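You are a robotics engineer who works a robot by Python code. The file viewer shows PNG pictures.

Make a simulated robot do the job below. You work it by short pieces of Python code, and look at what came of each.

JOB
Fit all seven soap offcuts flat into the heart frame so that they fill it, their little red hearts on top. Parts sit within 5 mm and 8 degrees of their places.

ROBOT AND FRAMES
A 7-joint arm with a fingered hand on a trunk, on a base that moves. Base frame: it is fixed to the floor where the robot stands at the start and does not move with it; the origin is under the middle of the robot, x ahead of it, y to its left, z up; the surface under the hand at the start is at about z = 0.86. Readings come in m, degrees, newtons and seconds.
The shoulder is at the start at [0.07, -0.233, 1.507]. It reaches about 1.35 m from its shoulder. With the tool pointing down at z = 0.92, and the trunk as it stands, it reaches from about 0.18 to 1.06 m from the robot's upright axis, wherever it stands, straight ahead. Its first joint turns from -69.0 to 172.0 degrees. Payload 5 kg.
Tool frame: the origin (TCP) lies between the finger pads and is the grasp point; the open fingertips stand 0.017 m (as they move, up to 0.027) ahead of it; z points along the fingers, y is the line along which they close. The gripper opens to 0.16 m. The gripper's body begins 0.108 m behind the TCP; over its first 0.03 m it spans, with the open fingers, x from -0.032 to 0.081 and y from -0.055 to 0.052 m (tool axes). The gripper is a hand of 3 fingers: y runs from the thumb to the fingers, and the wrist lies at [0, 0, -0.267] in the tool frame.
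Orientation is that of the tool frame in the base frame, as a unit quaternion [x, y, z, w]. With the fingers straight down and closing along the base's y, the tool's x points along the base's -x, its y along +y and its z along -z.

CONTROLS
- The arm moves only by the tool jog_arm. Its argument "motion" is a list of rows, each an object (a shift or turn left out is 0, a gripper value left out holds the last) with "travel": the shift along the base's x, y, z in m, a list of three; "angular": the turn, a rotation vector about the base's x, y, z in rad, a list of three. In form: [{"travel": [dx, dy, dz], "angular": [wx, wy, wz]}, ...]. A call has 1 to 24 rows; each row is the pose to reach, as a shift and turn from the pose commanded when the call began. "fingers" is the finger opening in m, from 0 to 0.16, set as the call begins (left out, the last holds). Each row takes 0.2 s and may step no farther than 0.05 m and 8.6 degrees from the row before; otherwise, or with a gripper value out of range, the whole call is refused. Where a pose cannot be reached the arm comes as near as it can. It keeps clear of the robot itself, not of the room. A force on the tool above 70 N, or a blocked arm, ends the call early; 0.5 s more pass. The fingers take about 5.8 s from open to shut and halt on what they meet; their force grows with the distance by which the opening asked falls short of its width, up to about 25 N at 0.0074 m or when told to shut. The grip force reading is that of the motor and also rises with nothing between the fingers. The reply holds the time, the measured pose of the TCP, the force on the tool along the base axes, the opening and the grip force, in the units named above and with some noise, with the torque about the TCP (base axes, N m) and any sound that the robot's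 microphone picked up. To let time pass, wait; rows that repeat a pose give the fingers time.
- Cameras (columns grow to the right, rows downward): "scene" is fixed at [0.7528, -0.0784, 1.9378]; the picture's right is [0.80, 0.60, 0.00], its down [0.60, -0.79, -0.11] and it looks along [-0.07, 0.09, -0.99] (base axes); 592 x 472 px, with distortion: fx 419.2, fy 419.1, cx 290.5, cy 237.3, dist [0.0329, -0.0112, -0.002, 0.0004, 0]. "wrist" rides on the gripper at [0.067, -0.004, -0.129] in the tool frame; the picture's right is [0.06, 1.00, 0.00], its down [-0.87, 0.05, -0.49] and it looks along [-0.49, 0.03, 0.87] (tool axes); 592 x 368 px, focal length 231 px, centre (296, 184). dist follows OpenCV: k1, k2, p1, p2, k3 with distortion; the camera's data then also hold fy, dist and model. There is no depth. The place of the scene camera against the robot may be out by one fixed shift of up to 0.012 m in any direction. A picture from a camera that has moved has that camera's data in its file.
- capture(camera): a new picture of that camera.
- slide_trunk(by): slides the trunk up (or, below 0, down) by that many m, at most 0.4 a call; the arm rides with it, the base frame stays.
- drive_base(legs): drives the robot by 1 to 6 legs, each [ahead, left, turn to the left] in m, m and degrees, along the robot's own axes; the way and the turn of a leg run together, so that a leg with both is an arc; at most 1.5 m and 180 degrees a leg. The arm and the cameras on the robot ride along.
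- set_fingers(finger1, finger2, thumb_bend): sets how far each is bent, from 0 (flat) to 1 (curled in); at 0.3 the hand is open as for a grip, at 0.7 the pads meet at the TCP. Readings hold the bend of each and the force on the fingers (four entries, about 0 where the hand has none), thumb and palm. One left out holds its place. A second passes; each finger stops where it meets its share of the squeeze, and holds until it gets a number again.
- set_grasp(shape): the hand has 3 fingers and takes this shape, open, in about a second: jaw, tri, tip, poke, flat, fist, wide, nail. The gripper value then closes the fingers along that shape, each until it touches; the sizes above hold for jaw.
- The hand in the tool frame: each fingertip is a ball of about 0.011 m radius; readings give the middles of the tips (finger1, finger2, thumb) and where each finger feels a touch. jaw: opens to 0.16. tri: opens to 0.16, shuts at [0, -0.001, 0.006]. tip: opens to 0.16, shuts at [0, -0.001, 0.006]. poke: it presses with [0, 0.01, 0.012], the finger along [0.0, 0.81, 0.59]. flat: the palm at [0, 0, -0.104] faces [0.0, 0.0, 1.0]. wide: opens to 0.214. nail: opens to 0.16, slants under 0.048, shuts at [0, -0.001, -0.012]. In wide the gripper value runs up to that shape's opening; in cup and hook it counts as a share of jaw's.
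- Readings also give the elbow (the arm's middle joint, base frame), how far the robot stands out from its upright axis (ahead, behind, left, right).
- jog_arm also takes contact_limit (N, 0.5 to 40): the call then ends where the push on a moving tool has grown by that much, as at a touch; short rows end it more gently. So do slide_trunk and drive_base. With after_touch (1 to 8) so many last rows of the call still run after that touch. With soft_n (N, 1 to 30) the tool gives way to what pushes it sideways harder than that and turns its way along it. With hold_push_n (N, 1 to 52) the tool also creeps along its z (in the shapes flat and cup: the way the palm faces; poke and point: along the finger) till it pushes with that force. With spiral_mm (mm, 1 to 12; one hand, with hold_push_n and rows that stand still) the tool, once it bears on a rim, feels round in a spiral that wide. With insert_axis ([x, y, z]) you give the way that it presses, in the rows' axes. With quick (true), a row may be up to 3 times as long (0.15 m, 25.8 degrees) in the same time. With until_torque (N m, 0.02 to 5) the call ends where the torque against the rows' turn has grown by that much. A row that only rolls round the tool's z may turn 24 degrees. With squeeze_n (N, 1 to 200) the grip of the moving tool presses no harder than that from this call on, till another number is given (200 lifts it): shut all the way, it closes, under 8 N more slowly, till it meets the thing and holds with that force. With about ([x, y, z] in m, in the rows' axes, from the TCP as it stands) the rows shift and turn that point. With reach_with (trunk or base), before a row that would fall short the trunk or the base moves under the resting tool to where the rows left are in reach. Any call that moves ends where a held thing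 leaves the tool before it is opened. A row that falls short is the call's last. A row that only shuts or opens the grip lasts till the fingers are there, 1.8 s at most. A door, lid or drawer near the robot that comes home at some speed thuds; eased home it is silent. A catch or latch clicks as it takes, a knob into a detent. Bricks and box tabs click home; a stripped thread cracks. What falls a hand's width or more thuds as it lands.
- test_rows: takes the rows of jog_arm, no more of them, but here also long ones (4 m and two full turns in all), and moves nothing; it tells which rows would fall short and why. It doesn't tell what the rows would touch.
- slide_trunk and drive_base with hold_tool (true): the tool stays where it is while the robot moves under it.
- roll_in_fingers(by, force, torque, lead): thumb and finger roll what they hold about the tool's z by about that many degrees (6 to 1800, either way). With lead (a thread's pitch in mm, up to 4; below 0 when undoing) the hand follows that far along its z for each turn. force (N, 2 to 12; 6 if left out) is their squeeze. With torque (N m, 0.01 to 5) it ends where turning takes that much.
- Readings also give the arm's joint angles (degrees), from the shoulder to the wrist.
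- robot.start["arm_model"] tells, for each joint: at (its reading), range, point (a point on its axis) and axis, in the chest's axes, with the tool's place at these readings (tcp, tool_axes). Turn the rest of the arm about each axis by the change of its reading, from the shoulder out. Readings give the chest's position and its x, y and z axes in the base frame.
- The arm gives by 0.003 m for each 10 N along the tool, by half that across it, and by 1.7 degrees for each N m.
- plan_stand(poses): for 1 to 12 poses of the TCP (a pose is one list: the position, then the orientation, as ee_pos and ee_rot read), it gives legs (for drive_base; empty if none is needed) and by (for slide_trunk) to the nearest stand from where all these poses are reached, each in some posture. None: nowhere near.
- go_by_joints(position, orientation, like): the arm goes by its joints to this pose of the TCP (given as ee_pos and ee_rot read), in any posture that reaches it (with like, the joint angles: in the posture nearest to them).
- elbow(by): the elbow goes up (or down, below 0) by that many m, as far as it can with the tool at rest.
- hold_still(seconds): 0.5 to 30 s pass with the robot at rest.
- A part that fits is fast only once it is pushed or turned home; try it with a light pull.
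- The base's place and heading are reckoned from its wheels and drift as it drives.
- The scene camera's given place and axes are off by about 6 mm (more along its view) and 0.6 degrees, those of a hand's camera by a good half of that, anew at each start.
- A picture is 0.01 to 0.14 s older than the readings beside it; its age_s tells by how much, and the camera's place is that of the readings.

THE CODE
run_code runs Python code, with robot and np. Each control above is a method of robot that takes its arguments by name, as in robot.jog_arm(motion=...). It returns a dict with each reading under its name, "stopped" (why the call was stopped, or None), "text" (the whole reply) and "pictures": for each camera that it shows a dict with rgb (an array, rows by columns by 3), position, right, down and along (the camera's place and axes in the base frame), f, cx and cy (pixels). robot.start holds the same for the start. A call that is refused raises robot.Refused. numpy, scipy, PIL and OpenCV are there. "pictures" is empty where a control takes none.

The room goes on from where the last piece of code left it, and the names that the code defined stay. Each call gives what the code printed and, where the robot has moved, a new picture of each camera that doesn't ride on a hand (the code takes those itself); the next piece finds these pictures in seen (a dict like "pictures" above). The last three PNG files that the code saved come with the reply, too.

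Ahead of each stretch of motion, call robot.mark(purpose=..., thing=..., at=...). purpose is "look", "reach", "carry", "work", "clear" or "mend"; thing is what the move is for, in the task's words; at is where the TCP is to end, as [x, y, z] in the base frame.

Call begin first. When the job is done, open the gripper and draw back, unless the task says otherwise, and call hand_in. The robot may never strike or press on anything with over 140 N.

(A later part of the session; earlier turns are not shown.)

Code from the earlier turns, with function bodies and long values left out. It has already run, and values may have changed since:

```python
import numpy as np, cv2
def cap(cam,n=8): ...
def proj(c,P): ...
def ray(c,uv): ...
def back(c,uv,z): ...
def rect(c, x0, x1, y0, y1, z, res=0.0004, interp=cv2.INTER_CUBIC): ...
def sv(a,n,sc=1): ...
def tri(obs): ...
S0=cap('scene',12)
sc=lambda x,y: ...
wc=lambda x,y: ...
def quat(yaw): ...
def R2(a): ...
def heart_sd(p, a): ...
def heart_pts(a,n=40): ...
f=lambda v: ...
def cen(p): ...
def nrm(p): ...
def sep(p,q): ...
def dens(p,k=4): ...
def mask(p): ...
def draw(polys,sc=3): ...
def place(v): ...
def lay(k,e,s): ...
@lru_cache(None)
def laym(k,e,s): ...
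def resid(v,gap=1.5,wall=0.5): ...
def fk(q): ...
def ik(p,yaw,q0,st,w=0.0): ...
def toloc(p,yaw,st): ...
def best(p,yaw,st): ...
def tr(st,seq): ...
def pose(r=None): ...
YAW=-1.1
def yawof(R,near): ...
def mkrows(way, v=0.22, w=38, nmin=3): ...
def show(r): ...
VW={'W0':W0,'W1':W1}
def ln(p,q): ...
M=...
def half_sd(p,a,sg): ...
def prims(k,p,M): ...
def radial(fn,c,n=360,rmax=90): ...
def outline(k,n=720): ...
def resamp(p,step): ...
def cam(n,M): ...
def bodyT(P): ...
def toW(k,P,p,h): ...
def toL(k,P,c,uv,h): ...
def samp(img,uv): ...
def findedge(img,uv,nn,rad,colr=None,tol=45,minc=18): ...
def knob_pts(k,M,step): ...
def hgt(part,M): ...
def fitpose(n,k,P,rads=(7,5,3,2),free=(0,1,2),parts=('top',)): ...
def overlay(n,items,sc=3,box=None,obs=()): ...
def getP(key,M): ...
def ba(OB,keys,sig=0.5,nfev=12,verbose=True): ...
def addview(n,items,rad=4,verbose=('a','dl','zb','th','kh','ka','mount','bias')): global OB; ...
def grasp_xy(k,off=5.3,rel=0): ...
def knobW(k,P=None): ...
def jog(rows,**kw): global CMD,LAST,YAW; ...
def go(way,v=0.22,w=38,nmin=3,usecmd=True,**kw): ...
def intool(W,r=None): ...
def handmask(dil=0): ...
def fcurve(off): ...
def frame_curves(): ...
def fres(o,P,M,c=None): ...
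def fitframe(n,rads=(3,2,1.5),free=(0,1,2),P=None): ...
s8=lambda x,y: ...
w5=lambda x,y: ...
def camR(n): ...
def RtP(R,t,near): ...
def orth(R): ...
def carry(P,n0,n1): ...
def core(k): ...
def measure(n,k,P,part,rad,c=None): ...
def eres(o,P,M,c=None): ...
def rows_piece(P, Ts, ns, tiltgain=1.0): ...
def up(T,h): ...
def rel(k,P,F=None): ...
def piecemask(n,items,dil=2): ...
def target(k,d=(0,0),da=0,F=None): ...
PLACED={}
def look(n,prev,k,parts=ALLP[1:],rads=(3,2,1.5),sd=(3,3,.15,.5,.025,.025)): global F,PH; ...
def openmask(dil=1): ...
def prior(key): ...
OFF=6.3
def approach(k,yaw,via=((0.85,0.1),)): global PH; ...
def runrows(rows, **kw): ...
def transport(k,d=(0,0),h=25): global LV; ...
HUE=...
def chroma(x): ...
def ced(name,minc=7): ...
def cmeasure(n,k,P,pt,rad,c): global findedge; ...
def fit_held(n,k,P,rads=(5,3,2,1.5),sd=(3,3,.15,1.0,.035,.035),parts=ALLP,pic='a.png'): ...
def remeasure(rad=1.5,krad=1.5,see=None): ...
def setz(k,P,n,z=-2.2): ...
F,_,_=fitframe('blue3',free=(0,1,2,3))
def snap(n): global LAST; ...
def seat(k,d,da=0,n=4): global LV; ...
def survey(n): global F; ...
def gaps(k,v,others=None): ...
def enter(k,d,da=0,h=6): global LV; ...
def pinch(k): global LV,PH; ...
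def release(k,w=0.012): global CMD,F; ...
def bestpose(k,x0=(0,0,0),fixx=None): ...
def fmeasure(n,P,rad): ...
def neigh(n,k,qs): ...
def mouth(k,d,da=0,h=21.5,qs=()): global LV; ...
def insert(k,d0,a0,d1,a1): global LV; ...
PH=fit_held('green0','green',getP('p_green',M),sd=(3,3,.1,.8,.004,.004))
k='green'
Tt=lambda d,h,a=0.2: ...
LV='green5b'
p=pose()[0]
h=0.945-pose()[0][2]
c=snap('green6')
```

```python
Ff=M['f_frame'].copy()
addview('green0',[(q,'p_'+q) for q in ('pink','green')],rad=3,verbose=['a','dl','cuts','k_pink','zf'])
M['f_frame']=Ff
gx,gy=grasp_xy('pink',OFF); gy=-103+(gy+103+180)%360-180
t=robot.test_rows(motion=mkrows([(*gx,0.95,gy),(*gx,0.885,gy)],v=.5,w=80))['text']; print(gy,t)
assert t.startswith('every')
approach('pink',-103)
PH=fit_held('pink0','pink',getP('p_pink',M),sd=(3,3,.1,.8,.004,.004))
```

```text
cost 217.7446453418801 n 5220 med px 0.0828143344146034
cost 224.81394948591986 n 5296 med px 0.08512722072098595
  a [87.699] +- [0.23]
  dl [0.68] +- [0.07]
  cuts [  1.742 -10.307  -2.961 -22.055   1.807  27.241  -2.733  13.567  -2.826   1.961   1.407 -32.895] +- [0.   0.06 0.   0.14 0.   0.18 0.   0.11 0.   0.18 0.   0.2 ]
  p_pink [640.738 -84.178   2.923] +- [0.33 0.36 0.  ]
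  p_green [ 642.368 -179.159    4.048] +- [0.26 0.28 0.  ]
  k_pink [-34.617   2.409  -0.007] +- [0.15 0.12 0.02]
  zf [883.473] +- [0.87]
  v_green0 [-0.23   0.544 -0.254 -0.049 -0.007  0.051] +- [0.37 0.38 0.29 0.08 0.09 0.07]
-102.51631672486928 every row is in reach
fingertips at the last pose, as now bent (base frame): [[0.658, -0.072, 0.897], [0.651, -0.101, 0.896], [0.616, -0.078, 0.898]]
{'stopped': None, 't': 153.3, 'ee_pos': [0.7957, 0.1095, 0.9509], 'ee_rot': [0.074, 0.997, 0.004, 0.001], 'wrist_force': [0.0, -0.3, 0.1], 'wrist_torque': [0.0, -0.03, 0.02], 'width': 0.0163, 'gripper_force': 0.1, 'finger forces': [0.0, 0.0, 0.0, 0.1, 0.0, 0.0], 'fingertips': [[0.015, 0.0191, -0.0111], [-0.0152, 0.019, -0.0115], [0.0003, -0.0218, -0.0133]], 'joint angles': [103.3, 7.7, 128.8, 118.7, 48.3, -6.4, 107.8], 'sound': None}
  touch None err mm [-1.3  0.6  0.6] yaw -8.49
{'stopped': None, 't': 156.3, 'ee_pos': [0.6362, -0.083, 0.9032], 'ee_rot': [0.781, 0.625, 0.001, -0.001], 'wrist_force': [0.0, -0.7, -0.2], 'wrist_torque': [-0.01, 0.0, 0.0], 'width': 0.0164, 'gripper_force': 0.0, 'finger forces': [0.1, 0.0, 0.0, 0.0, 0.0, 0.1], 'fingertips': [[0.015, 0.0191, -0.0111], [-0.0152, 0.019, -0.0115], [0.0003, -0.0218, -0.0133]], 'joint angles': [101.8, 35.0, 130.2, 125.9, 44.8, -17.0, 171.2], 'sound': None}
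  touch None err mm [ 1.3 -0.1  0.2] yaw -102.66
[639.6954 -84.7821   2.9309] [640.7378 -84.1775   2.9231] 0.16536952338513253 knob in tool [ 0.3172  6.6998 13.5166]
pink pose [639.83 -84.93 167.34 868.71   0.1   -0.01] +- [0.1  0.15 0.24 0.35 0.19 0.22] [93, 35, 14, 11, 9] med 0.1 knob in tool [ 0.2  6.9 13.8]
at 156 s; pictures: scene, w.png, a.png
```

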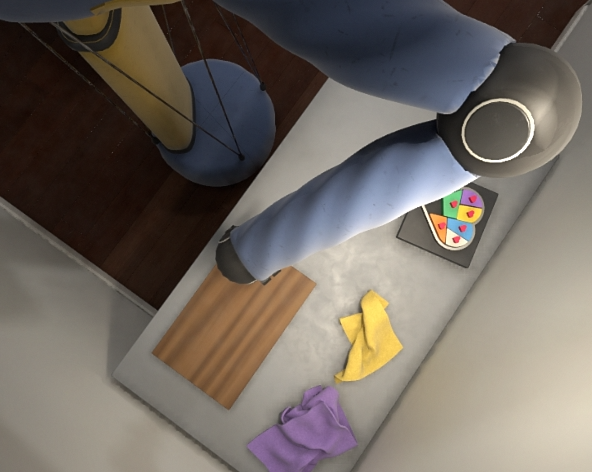

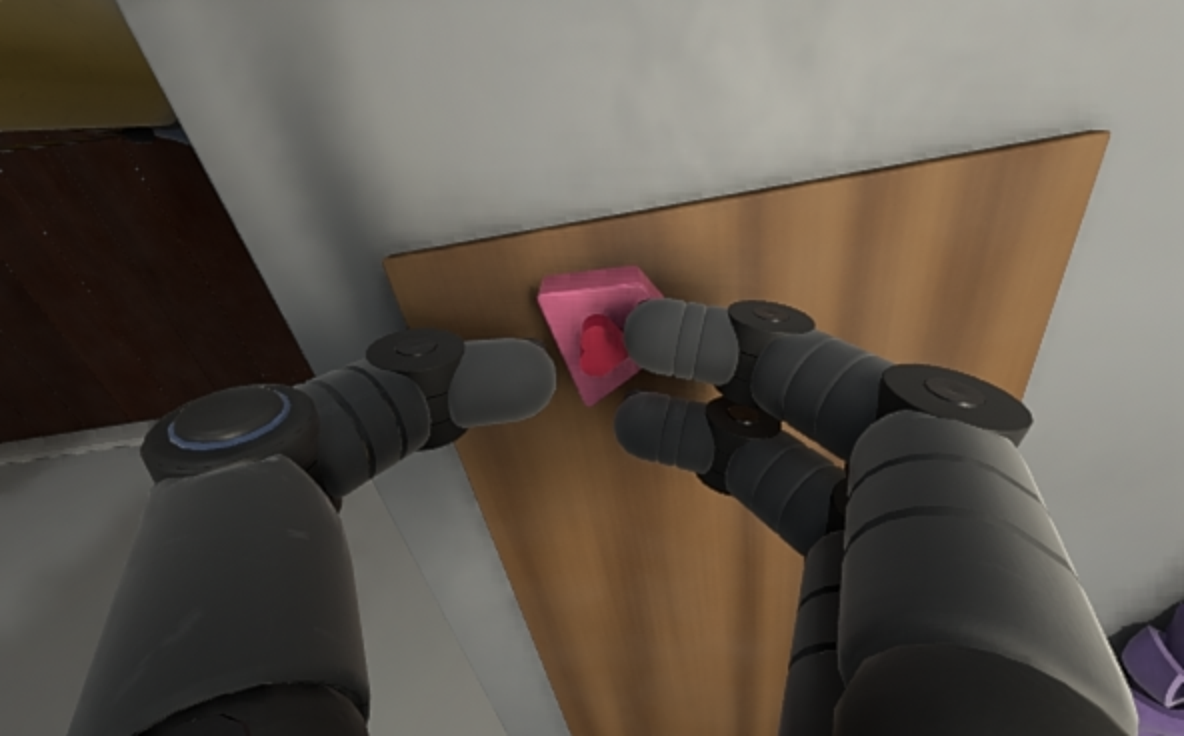

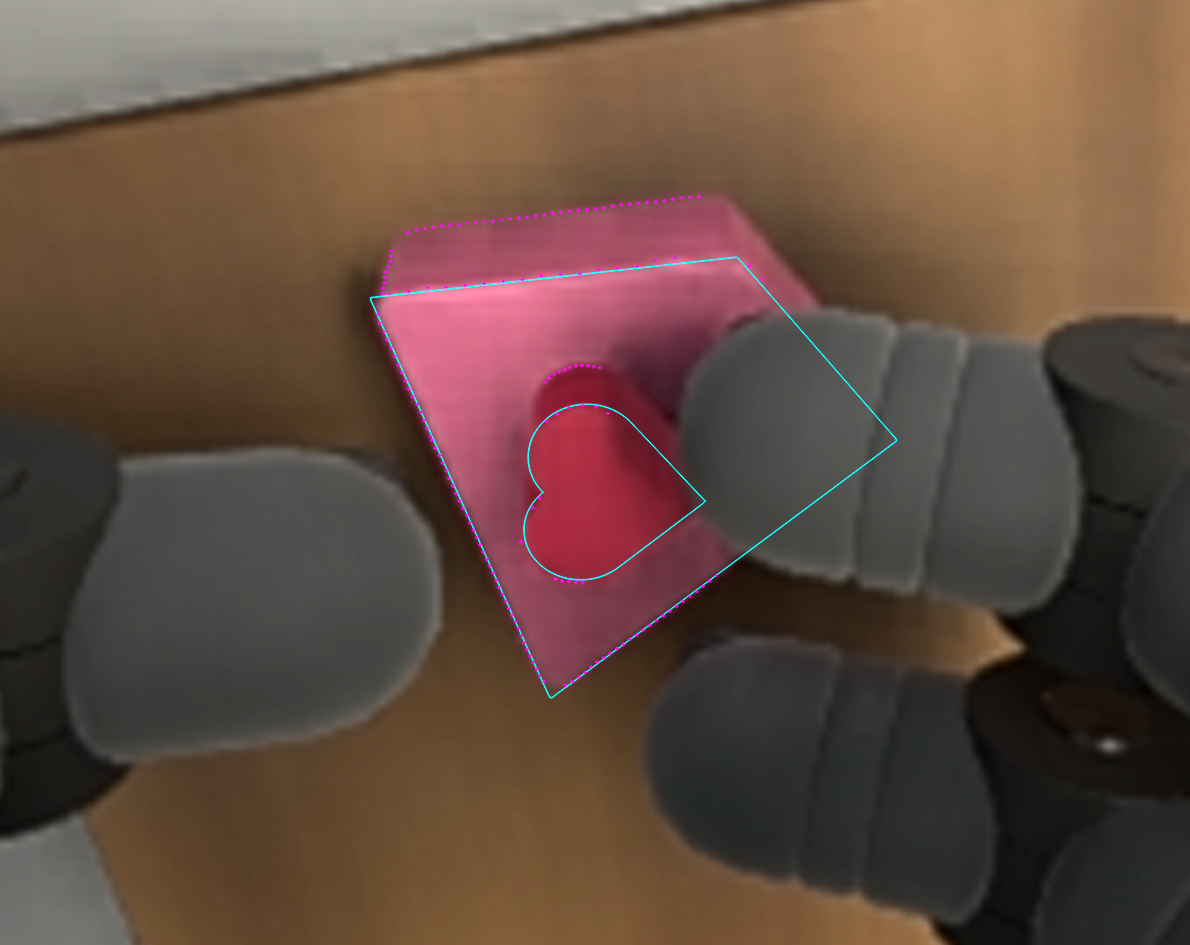

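```python
pinch('pink')
```

```text
trim [ 0.1179 -0.0261] 0.015836973189769066
{'stopped': "stopped in row 10: the force on the tool changed by as much as was asked; the commanded pose now lies on the row's line, as far along as the tool got", 't': 158.7, 'ee_pos': [0.6365, -0.0834, 0.8864], 'ee_rot': [0.781, 0.625, 0.002, -0.001], 'wrist_force': [-0.5, 0.8, 0.9], 'wrist_torque': [0.0, 0.02, 0.0], 'width': 0.0167, 'gripper_force': 0.1, 'finger forces': [0.5, 0.4, 0.0, 0.0, 0.0, 0.1], 'fingertips': [[0.0141, 0.0185, -0.012], [-0.0152, 0.0191, -0.0127], [0.0003, -0.0218, -0.0133]], 'joint angles': [100.7, 35.8, 132.3, 124.7, 43.4, -17.7, 171.9], 'sound': None}
  touch [[0.0151, 0.0187, -0.0014], [-0.016, 0.0119, -0.001], None] err mm [0. 0. 0.] yaw -102.66
{'stopped': None, 't': 160.1, 'ee_pos': [0.6354, -0.0833, 0.8859], 'ee_rot': [0.781, 0.625, 0.002, -0.001], 'wrist_force': [-0.3, 0.1, 1.7], 'wrist_torque': [0.01, -0.05, 0.0], 'width': 0.0032, 'gripper_force': 6.0, 'finger forces': [2.3, 1.9, 0.0, 0.0, 3.8, 0.0], 'fingertips': [[0.0154, 0.0113, -0.0114], [-0.0148, 0.0103, -0.0117], [0.0005, -0.0134, -0.0141]], 'joint angles': [100.6, 35.8, 132.4, 124.7, 43.4, -17.8, 171.9], 'sound': None}
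  touch [[0.01, 0.0072, -0.0089], [-0.0101, 0.0075, -0.0085], [-0.0004, -0.0036, -0.012]] err mm [0. 0. 0.] yaw -102.66
pink pose [640.49 -85.34 167.6  869.15   0.13  -0.11] +- [0.19 0.2  0.42 0.57 0.37 0.5 ] [21, 44, 6, 1, 11] med 0.08 knob in tool [-0.3  6.  -2.8]
at 160 s; pictures: scene, w.png, a.png
```

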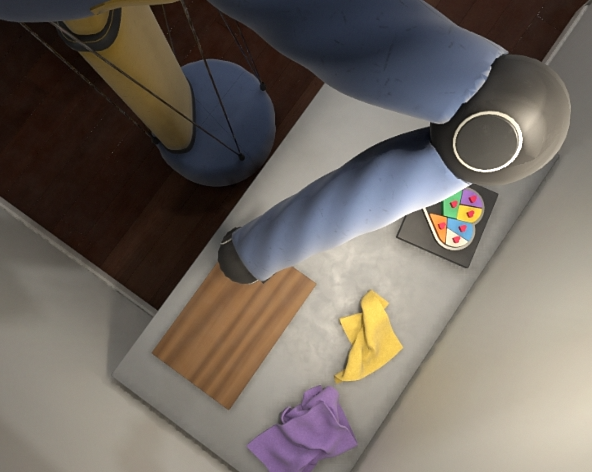

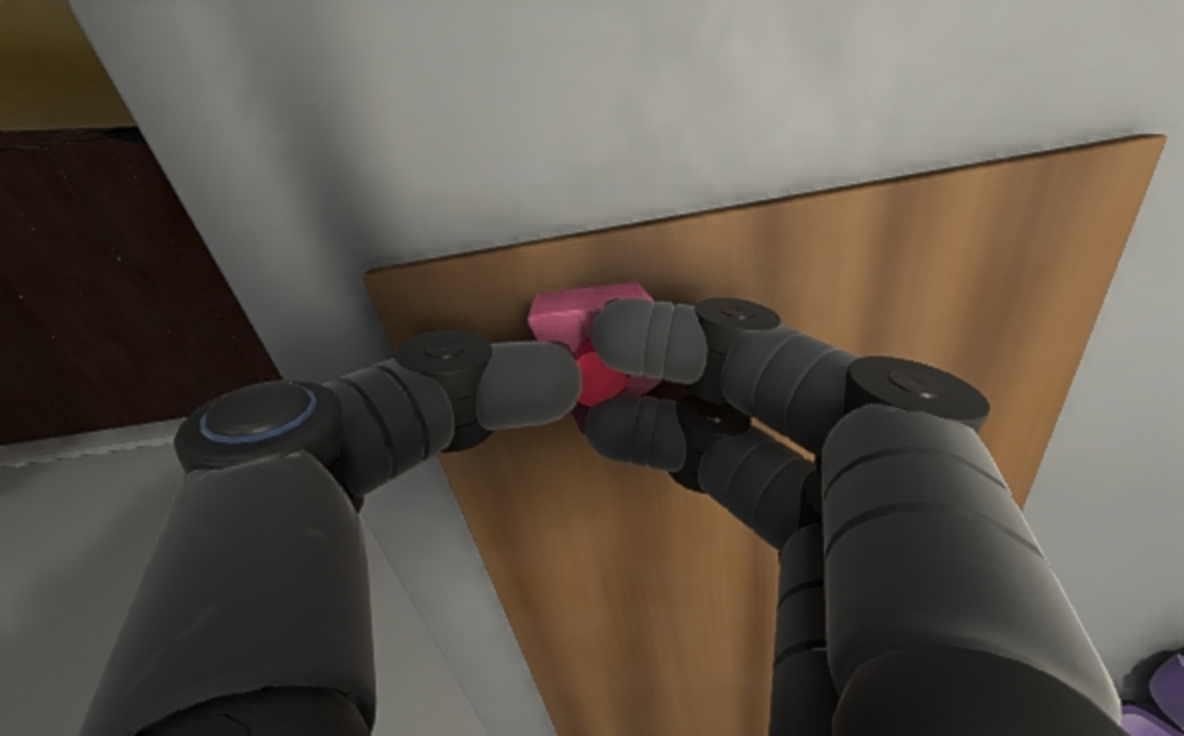

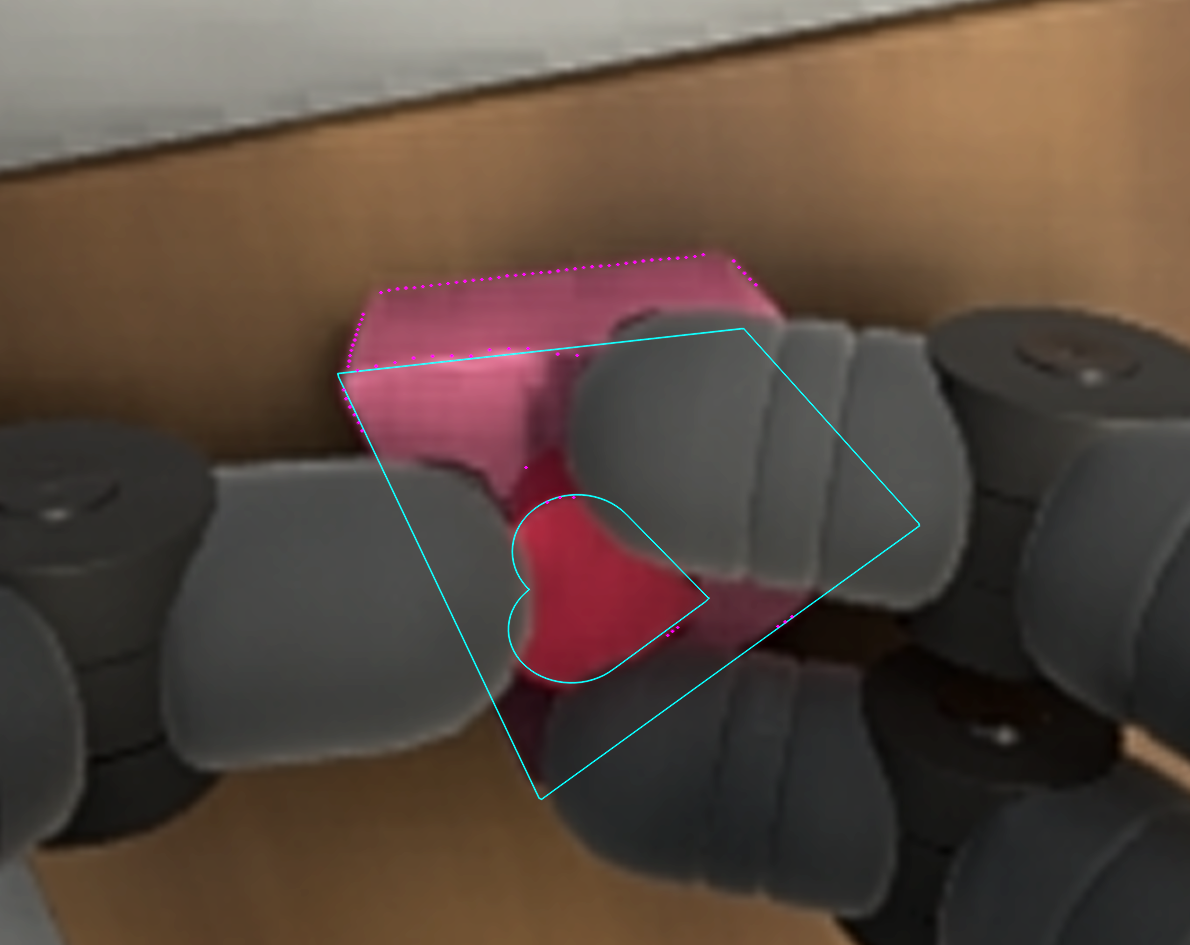

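```python
transport('pink',(-0.5,0.8),h=28)
neigh('pink3','pink',['orange','green'])
```

```text
{'stopped': None, 't': 163.8, 'ee_pos': [0.7778, 0.0885, 0.9543], 'ee_rot': [0.056, 0.998, -0.001, -0.002], 'wrist_force': [0.9, 0.5, 0.2], 'wrist_torque': [0.0, 0.0, 0.03], 'width': 0.0033, 'gripper_force': 6.3, 'finger forces': [1.6, 1.7, 0.0, 0.0, 3.2, 0.1], 'fingertips': [[0.0154, 0.0113, -0.0114], [-0.0146, 0.0098, -0.0131], [0.0005, -0.0134, -0.0141]], 'joint angles': [103.6, 9.1, 128.1, 120.7, 48.3, -7.2, 102.7], 'sound': None}
  touch [[0.0085, 0.0061, -0.0115], [-0.0078, 0.0055, -0.0119], [0.0006, -0.003, -0.0118]] err mm [-0.3 -0.2 -0.3] yaw -6.42
{'stopped': None, 't': 167.4, 'ee_pos': [0.9401, 0.285, 0.9275], 'ee_rot': [0.772, -0.635, -0.002, 0.0], 'wrist_force': [1.4, -0.3, -0.5], 'wrist_torque': [-0.01, 0.05, 0.03], 'width': 0.0033, 'gripper_force': 5.9, 'finger forces': [1.6, 1.6, 0.1, 0.0, 3.1, 0.0], 'fingertips': [[0.0154, 0.0113, -0.0114], [-0.0146, 0.0098, -0.0131], [0.0005, -0.0134, -0.0141]], 'joint angles': [94.9, -5.8, 123.0, 96.3, 57.3, 1.2, 28.2], 'sound': None}
  touch [[0.0081, 0.0058, -0.0117], [-0.0084, 0.0057, -0.0118], [0.0008, -0.0031, -0.012]] err mm [-0.5  0.4 -0.7] yaw 101.12
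pink pose [936.1  282.82  11.27 908.85  -0.91  -0.24] +- [0.26 0.2  0.87 0.48 0.92 0.74] [22, 25, 14, 0, 10] med 0.12 knob in tool [-0.6  6.2 -2.7]
frame [970.7012 286.2936   0.2002 882.1566] 0.09 162
REL [-0.26  1.07 -0.2  26.7  -0.91 -0.24]
orange pose [969.55 248.74  11.98 881.81   0.04  -0.16] +- [0.08 0.1  0.13 0.23 0.16 0.16] [161, 69] med 0.14 knob in tool [ 41.4 -22.9  24.2]
   ==> orange [ 0.4  -1.53  0.51 -0.35  0.04 -0.16] was [ 0.13 -1.45  0.68]
green pose [966.6  310.2   11.07 881.96  -0.08  -0.02] +- [0.13 0.22 0.3  0.29 0.17 0.17] [55, 0] med 0.12 knob in tool [-20.8 -29.5  24.2]
   ==> green [ 1.47 -0.02 -0.4  -0.2  -0.08 -0.02] was [ 1.17  0.37 -0.03]
at 167 s; pictures: scene, w.png, a.png
```

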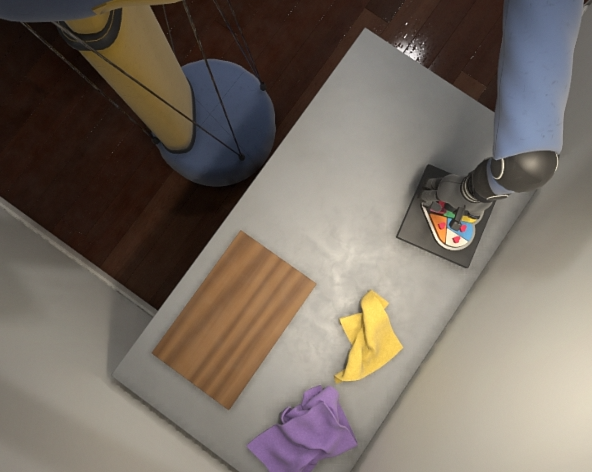

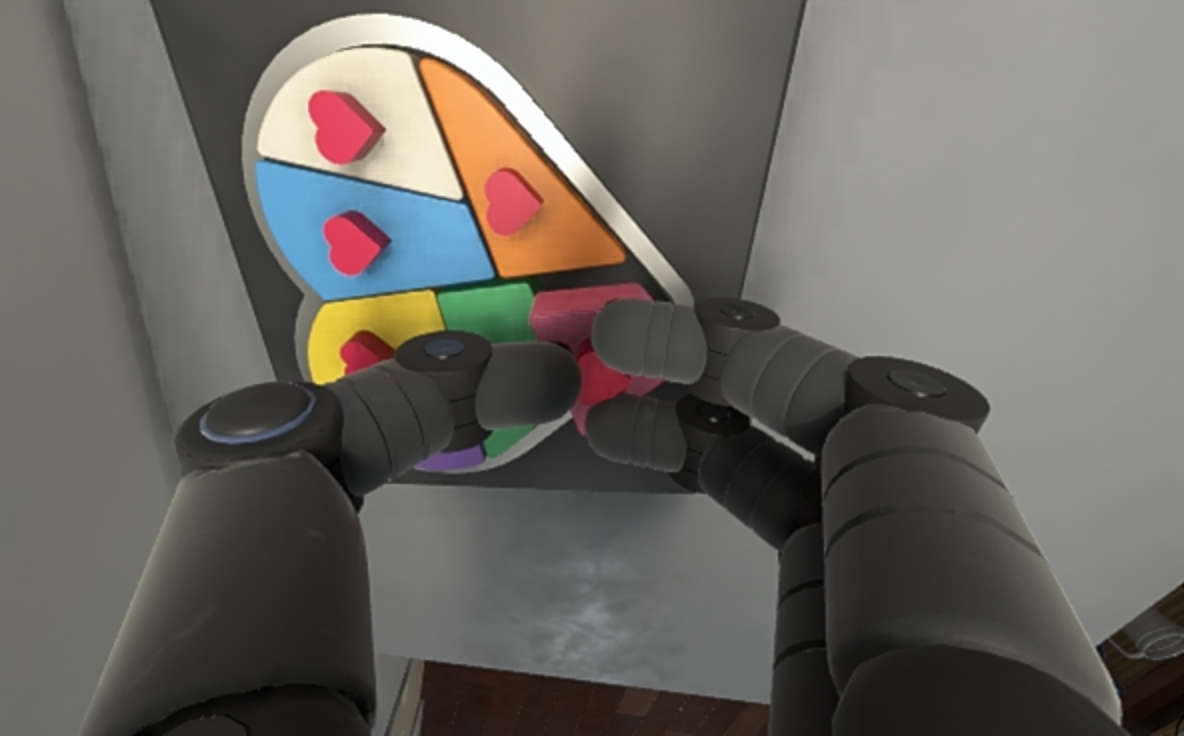

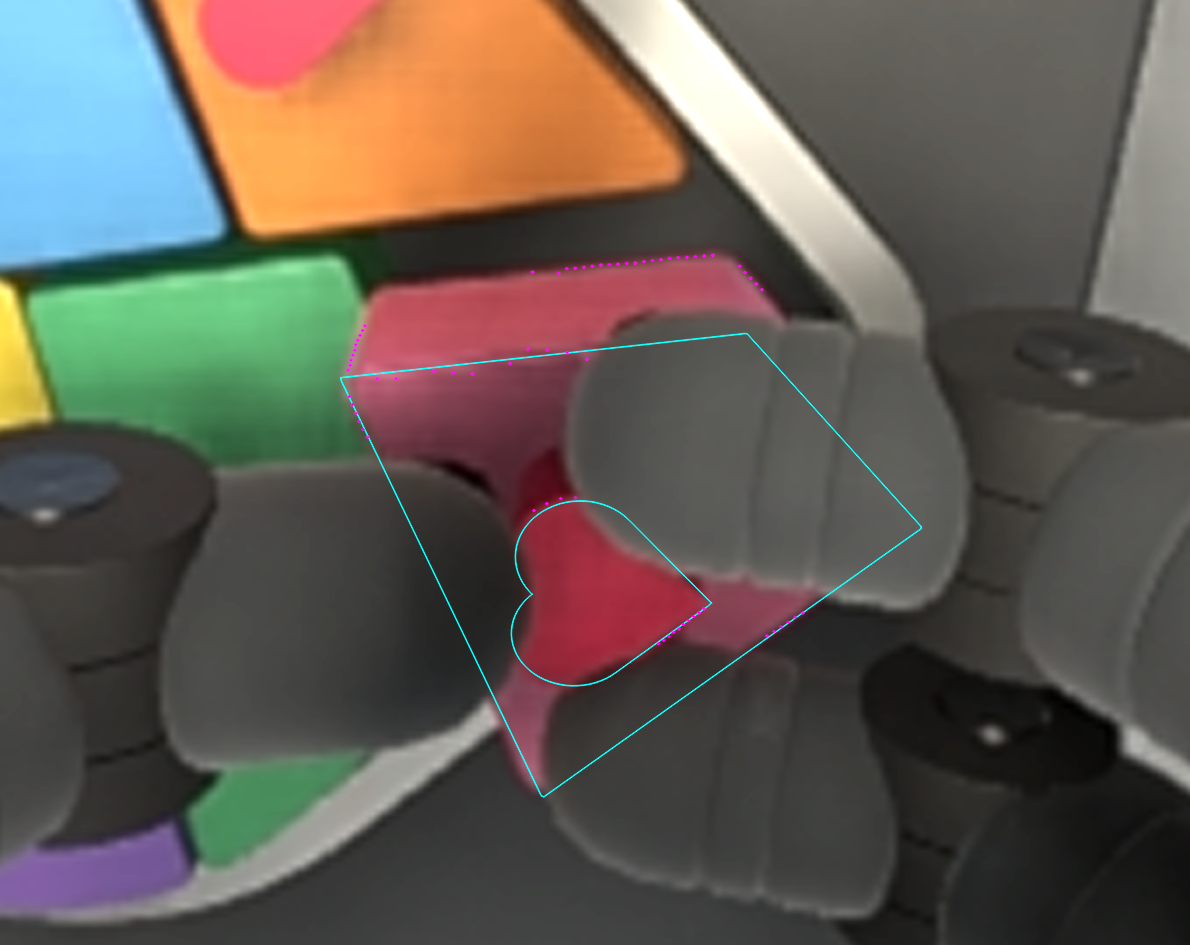

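```python
HUE['pink']=(225,105,140)
_hm=handmask
def handmask(dil=0):
    m=_hm(dil); m[208:219,282:291]=0; return m
VW['pink3']['mask']=handmask(1)
PH=fit_held('pink3','pink',PH,rads=(4,3,2,1.5),sd=(2,2,.05,.4,.03,.03),pic='b.png'); print(rel('pink',PH,F),gaps('pink',rel('pink',PH,F)[:3]))
mouth('pink',(0.2,0),0,qs=['orange'])
```

```text
pink pose [936.45 282.84  10.06 908.92  -1.13  -0.54] +- [0.18 0.15 0.3  0.32 0.61 0.68] [30, 45, 13, 1, 12] med 0.1 knob in tool [-0.6  6.  -2.7]
[ 0.08  1.03 -1.41 26.76 -1.13 -0.54] {'wall': 0.04, 'orange': 3.33, 'green': 1.54}
{'stopped': None, 't': 168.4, 'ee_pos': [0.9405, 0.2835, 0.9217], 'ee_rot': [0.78, -0.626, -0.01, -0.005], 'wrist_force': [-0.3, 0.2, -0.6], 'wrist_torque': [0.0, 0.01, -0.02], 'width': 0.0033, 'gripper_force': 6.1, 'finger forces': [1.6, 1.6, 0.0, 0.1, 3.1, 0.1], 'fingertips': [[0.0154, 0.0113, -0.0114], [-0.0146, 0.0098, -0.0131], [0.0005, -0.0134, -0.0141]], 'joint angles': [94.5, -4.9, 123.0, 95.7, 58.2, 0.9, 26.4], 'sound': None}
  touch [[0.0075, 0.0058, -0.0119], [-0.0082, 0.0046, -0.0116], [0.0005, -0.003, -0.0122]] err mm [-0.6  0.1 -1.2] yaw 102.5
pink pose [936.92 281.49  11.63 905.29  -0.13  -0.35] +- [0.15 0.13 0.28 0.25 0.47 0.52] [34, 46, 13, 5, 12] med 0.07 knob in tool [-0.6  6.  -2.8]
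frame [970.3462 286.1247   0.2    883.4002] 0.08 180
REL [ 0.65 -0.3   0.17 21.89 -0.13 -0.35]
orange pose [969.17 248.6   11.94 882.96   0.02  -0.22] +- [0.08 0.1  0.12 0.22 0.16 0.16] [168, 71] med 0.15 knob in tool [ 40.8 -21.4  18.5]
   ==> orange [ 0.39 -1.5   0.48 -0.44  0.02 -0.22] was [ 0.13 -1.45  0.68]
{'wall': 1.38, 'orange': 2.44, 'green': 2.03}
at 168 s; pictures: scene, b.png, w.png, a.png
```

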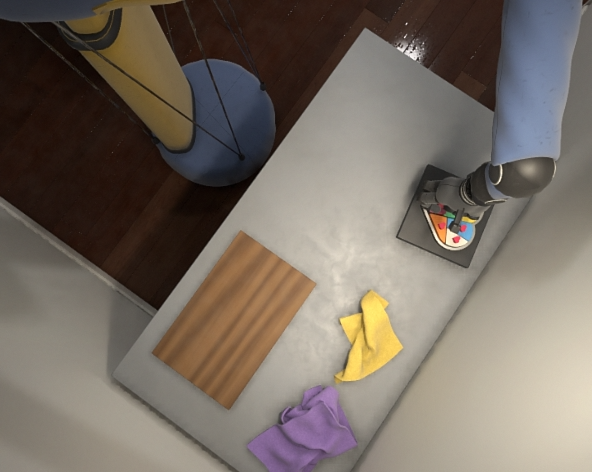

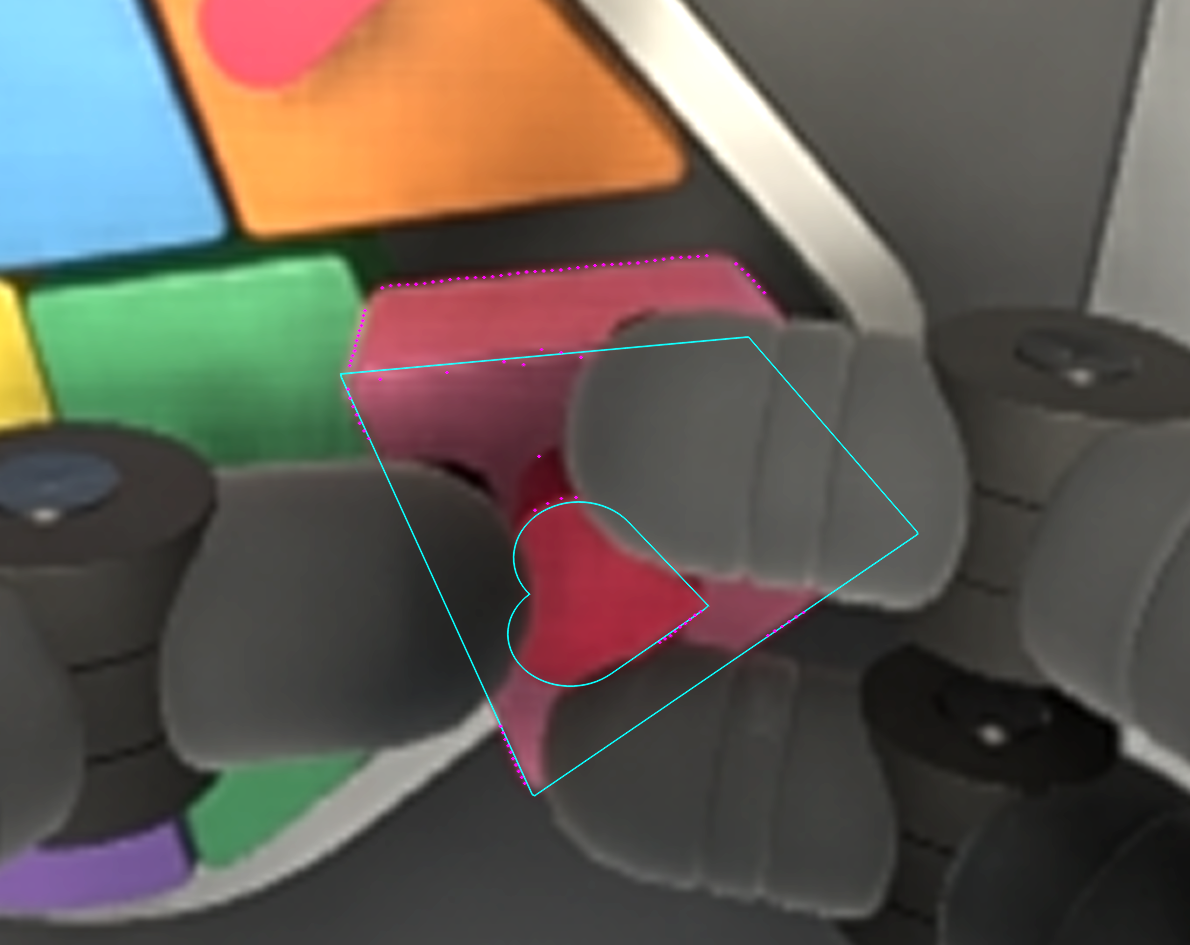

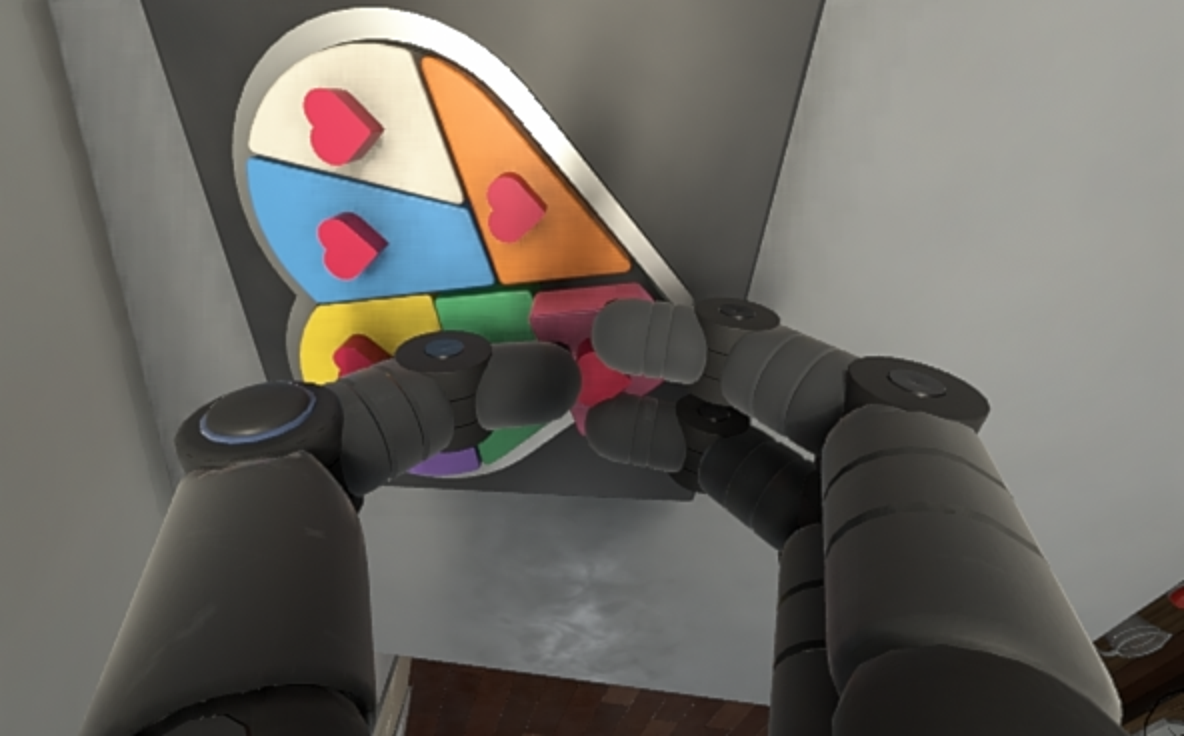

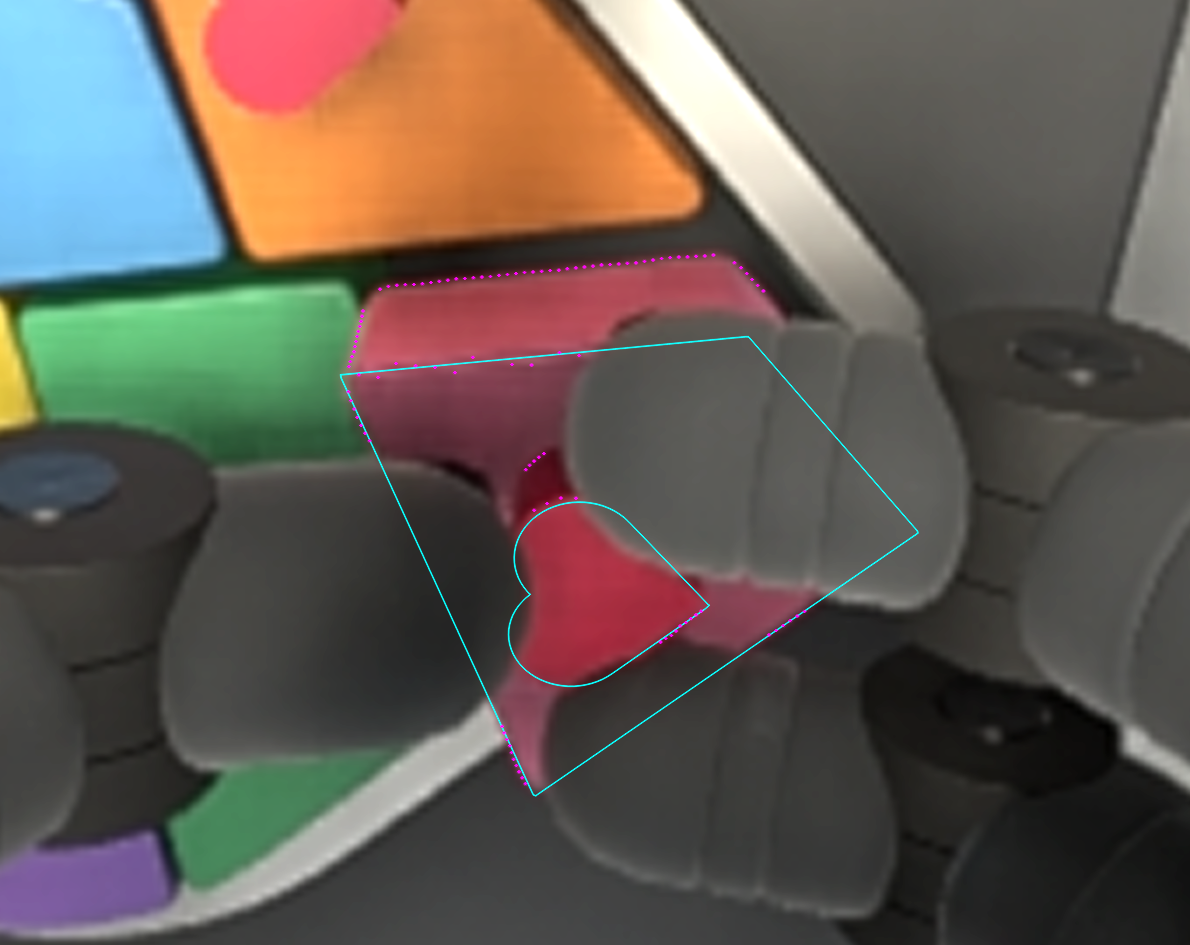

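```python
k='pink'; Tt=lambda d,h,a=0.17:up(target(k,d,a,F),h)
jog(rows_piece(PH,[Tt((0.6,-0.25),16.5),Tt((0.7,-0.2),9),Tt((0.5,-0.2),2),Tt((0.5,-0.2),-2.5)],[3,3,2,4],0),contact_limit=2.5)
look(k+'5',LV,k,parts=('top','knob','kbot'),sd=(1,1,.03,.3,.02,.02)); LV=k+'5'
```

```text
{'stopped': "stopped in row 12: the force on the tool changed by as much as was asked; the commanded pose now lies on the row's line, as far along as the tool got", 't': 171.5, 'ee_pos': [0.9414, 0.2838, 0.8984], 'ee_rot': [0.78, -0.626, -0.011, -0.004], 'wrist_force': [-0.1, 0.4, 1.1], 'wrist_torque': [0.0, -0.02, 0.01], 'width': 0.0034, 'gripper_force': 6.4, 'finger forces': [2.2, 1.7, 0.0, 0.1, 3.5, 0.0], 'fingertips': [[0.0147, 0.0108, -0.0136], [-0.0146, 0.0098, -0.0131], [0.0005, -0.0134, -0.0141]], 'joint angles': [92.9, -4.3, 124.4, 94.1, 56.8, 0.0, 27.2], 'sound': None}
  touch [[0.0087, 0.0059, -0.0093], [-0.0085, 0.0047, -0.0119], [0.0001, -0.0034, -0.0124]] err mm [0. 0. 0.] yaw 102.51
pink pose [935.93 283.14  11.25 882.79  -0.2   -0.39] +- [0.24 0.36 0.36 0.28 0.86 0.79] [36, 12, 0] med 0.11 knob in tool [-0.4  5.5 -2.8]
frame [968.8966 287.5099   0.1982 883.1213] 0.07 152
REL [ 1.16 -0.19 -0.1  -0.34 -0.2  -0.39]
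at 172 s; pictures: scene, w.png, a.png
```

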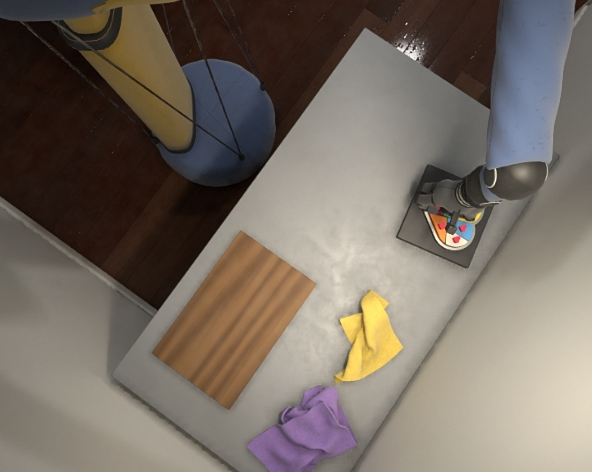

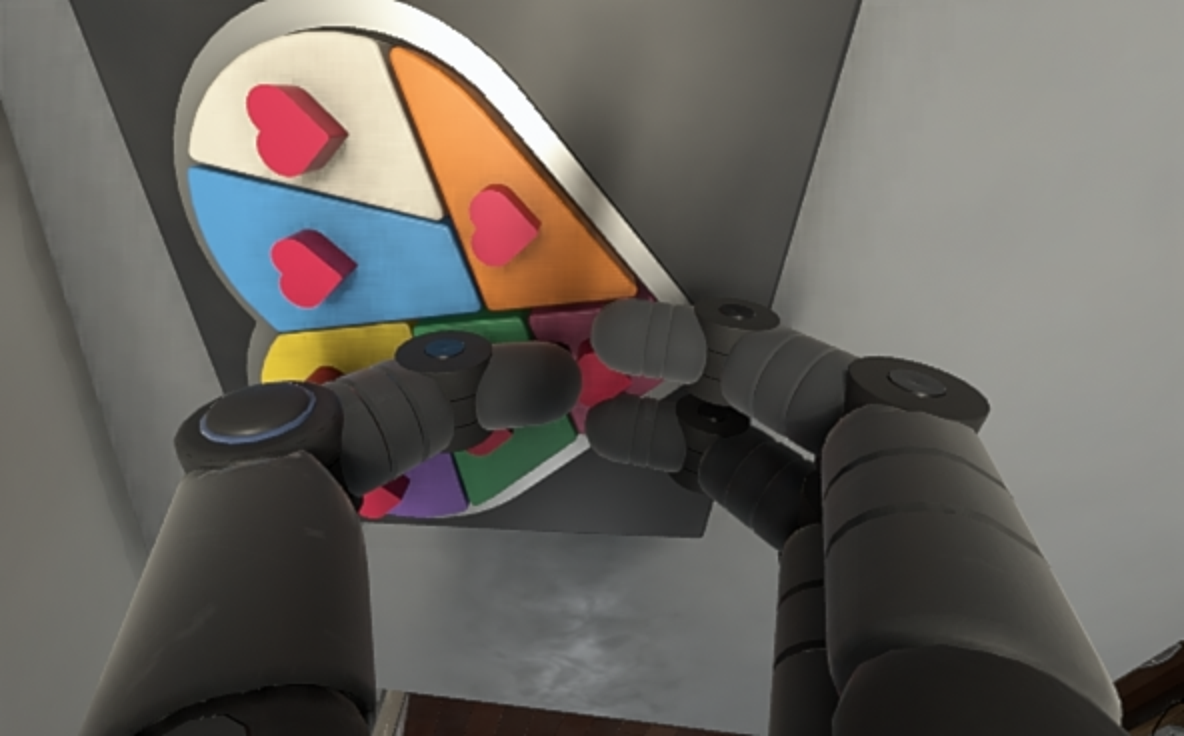

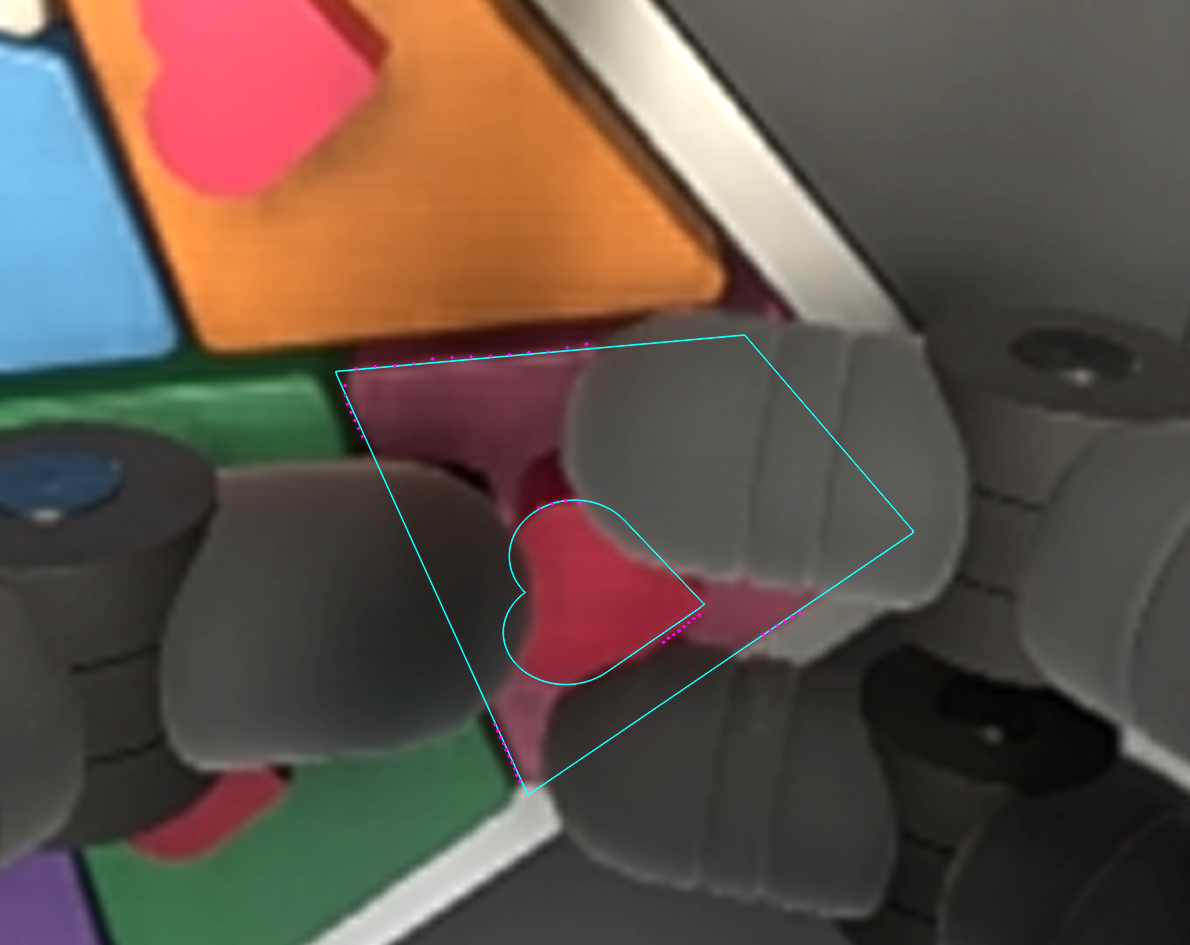

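```python
PLACED['pink']=rel('pink',PH,F)[:3]; PLACED['purple']=np.array([0.65,0.3,0])
robot.mark(purpose='clear',thing='pink soap offcut',at=[0.945,0.35,1.05])
jog([{'travel':[0,0,z]} for z in (0.0003,0.001,0.005,0.015,0.035,0.055)],fingers=0.011)
go([(0.945,0.35,1.05,YAW)],v=0.12,nmin=8,fingers=0.16)
cap('wrist',10)
c=snap('final'); c['mask']=np.zeros((368,592),np.uint8)
survey('final')
print('free height and tilt:')
for q,v in PLACED.items():
    T=target(q,v[:2],v[2],F)
    P=fitpose('final',q,T,rads=(2,1.5),free=(0,1,2,3,4,5),parts=('top','knob'))[0] if q=='white' else fit_held('final',q,T,rads=(2,1.5),sd=(3,3,.05,3,.05,.05),parts=('top','knob','kbot'),pic=None)
    print('  >>',q,rel(q,P,F))
S1=cap('scene',10); sv(np.hstack([s_['rgb'][150:280,385:515] for s_ in (S0,S1)]),'b.png',6)
```

```text
{'stopped': None, 't': 173.8, 'ee_pos': [0.9403, 0.2843, 0.9543], 'ee_rot': [0.78, -0.626, -0.011, -0.004], 'wrist_force': [0.0, 0.1, 0.0], 'wrist_torque': [-0.02, 0.0, 0.01], 'width': 0.0103, 'gripper_force': 0.0, 'finger forces': [0.0, 0.0, 0.1, 0.0, 0.1, 0.0], 'fingertips': [[0.0152, 0.0164, -0.0123], [-0.015, 0.0158, -0.0121], [-0.0001, -0.017, -0.0132]], 'joint angles': [96.5, -5.6, 121.9, 97.5, 59.3, 2.0, 25.6], 'sound': None}
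  touch None err mm [-1.1  0.5  0.9] yaw 102.51
{'stopped': None, 't': 176.1, 'ee_pos': [0.9425, 0.3491, 1.0501], 'ee_rot': [0.779, -0.627, 0.001, -0.001], 'wrist_force': [0.3, 0.1, 0.1], 'wrist_torque': [-0.07, 0.01, -0.04], 'width': 0.1587, 'gripper_force': 0.1, 'finger forces': [0.1, 0.0, 0.0, 0.0, 0.1, 0.1], 'fingertips': [[0.0148, 0.0902, 0.0054], [-0.0146, 0.0901, 0.0066], [-0.0002, -0.0927, 0.005]], 'joint angles': [103.8, -12.1, 119.9, 99.8, 60.9, 8.4, 29.9], 'sound': None}
  touch None err mm [-2.5 -0.9  0.1] yaw 102.34
frame [968.8464 285.7265   0.1997 883.1791] 0.1 114
   ==> white [ 0.81  0.25 -0.83  0.    0.    0.  ]
blue pose [1016.26  269.92   12.39  883.18   -0.02    0.04] +- [0.18 0.16 0.51 0.3  0.17 0.17] [36, 24, 0] med 0.18 knob in tool [ 90.9 -54.2 147.1]
   ==> blue [ 0.66 -1.03  0.95  0.   -0.02  0.04]
orange pose [967.75 248.9   11.59 883.18   0.01  -0.01] +- [0.25 0.38 1.03 0.3  0.17 0.17] [18, 7, 0] med 0.22 knob in tool [104.5  -5.7 147. ]
   ==> orange [ 0.61 -0.83  0.15  0.    0.01 -0.01]
purple pose [994.75 347.56  11.05 883.18   0.01   0.  ] +- [0.18 0.15 0.63 0.3  0.17 0.17] [44, 30, 0] med 0.04 knob in tool [ 12.3 -50.8 147.1]
   ==> purple [ 0.59  0.22 -0.39  0.    0.01  0.  ]
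yellow pose [1010.39  314.04   12.45  883.26    0.      0.03] +- [0.15 0.12 0.37 0.29 0.17 0.17] [81, 24, 0] med 0.14 knob in tool [ 49.4 -58.7 147. ]
   ==> yellow [-0.1  -1.13  1.01  0.08  0.    0.03]
green pose [964.09 310.01  10.97 883.41  -0.    -0.02] +- [0.12 0.15 0.33 0.29 0.17 0.17] [114, 32, 0] med 0.24 knob in tool [ 42.7 -12.8 146.7]
   ==> green [ 0.89  0.48 -0.47  0.23 -0.   -0.02]
pink pose [935.83 281.6   11.49 883.27  -0.01  -0.03] +- [0.16 0.13 0.52 0.3  0.17 0.17] [56, 32, 0] med 0.19 knob in tool [ 64.   21.3 146.8]
   ==> pink [ 1.16  0.11  0.05  0.09 -0.01 -0.03]
free height and tilt:
  >> white [ 0.81  0.25 -0.83  0.    0.    0.  ]
blue pose [1014.78  270.42   12.48  885.      0.68    2.53] +- [0.88 0.72 0.83 2.34 1.57 1.01] [37, 24, 0] med 0.11 knob in tool [ 90.5 -53.6 145.2]
  >> blue [-0.69 -0.25  1.03  1.82  0.68  2.53]
orange pose [967.23 248.49  11.58 883.2    0.02  -0.04] +- [1.47 1.58 2.81 2.92 2.86 2.86] [0, 7, 0] med 0.02 knob in tool [104.8  -5.1 146.9]
  >> orange [ 0.02 -1.13  0.14  0.02  0.02 -0.04]
purple pose [994.72 347.63  11.01 883.44   0.51  -0.1 ] +- [0.97 0.89 1.5  2.45 1.14 1.79] [44, 30, 0] med 0.04 knob in tool [ 12.4 -50.7 146.8]
  >> purple [ 0.57  0.29 -0.44  0.26  0.51 -0.1 ]
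yellow pose [1009.45  313.84   12.18  885.15    0.22    1.43] +- [0.43 0.4  0.36 1.04 1.06 0.84] [80, 24, 0] med 0.05 knob in tool [ 49.5 -58.2 145.1]
  >> yellow [-1.07 -1.14  0.73  1.97  0.22  1.43]
green pose [963.38 310.23  11.05 888.88   1.67   0.78] +- [0.3  0.33 0.25 0.72 0.88 0.82] [119, 36, 0] med 0.11 knob in tool [ 43.  -12.3 141.3]
  >> green [ 0.24  0.84 -0.4   5.7   1.67  0.78]
pink pose [933.91 281.07  11.62 887.89  -1.28   3.4 ] +- [0.9  0.69 0.59 1.9  1.4  1.59] [49, 33, 0] med 0.15 knob in tool [ 63.9  22.1 142.2]
  >> pink [-0.83 -0.03  0.18  4.71 -1.28  3.4 ]
at 176 s; pictures: scene, w.png, a.png, b.png
```

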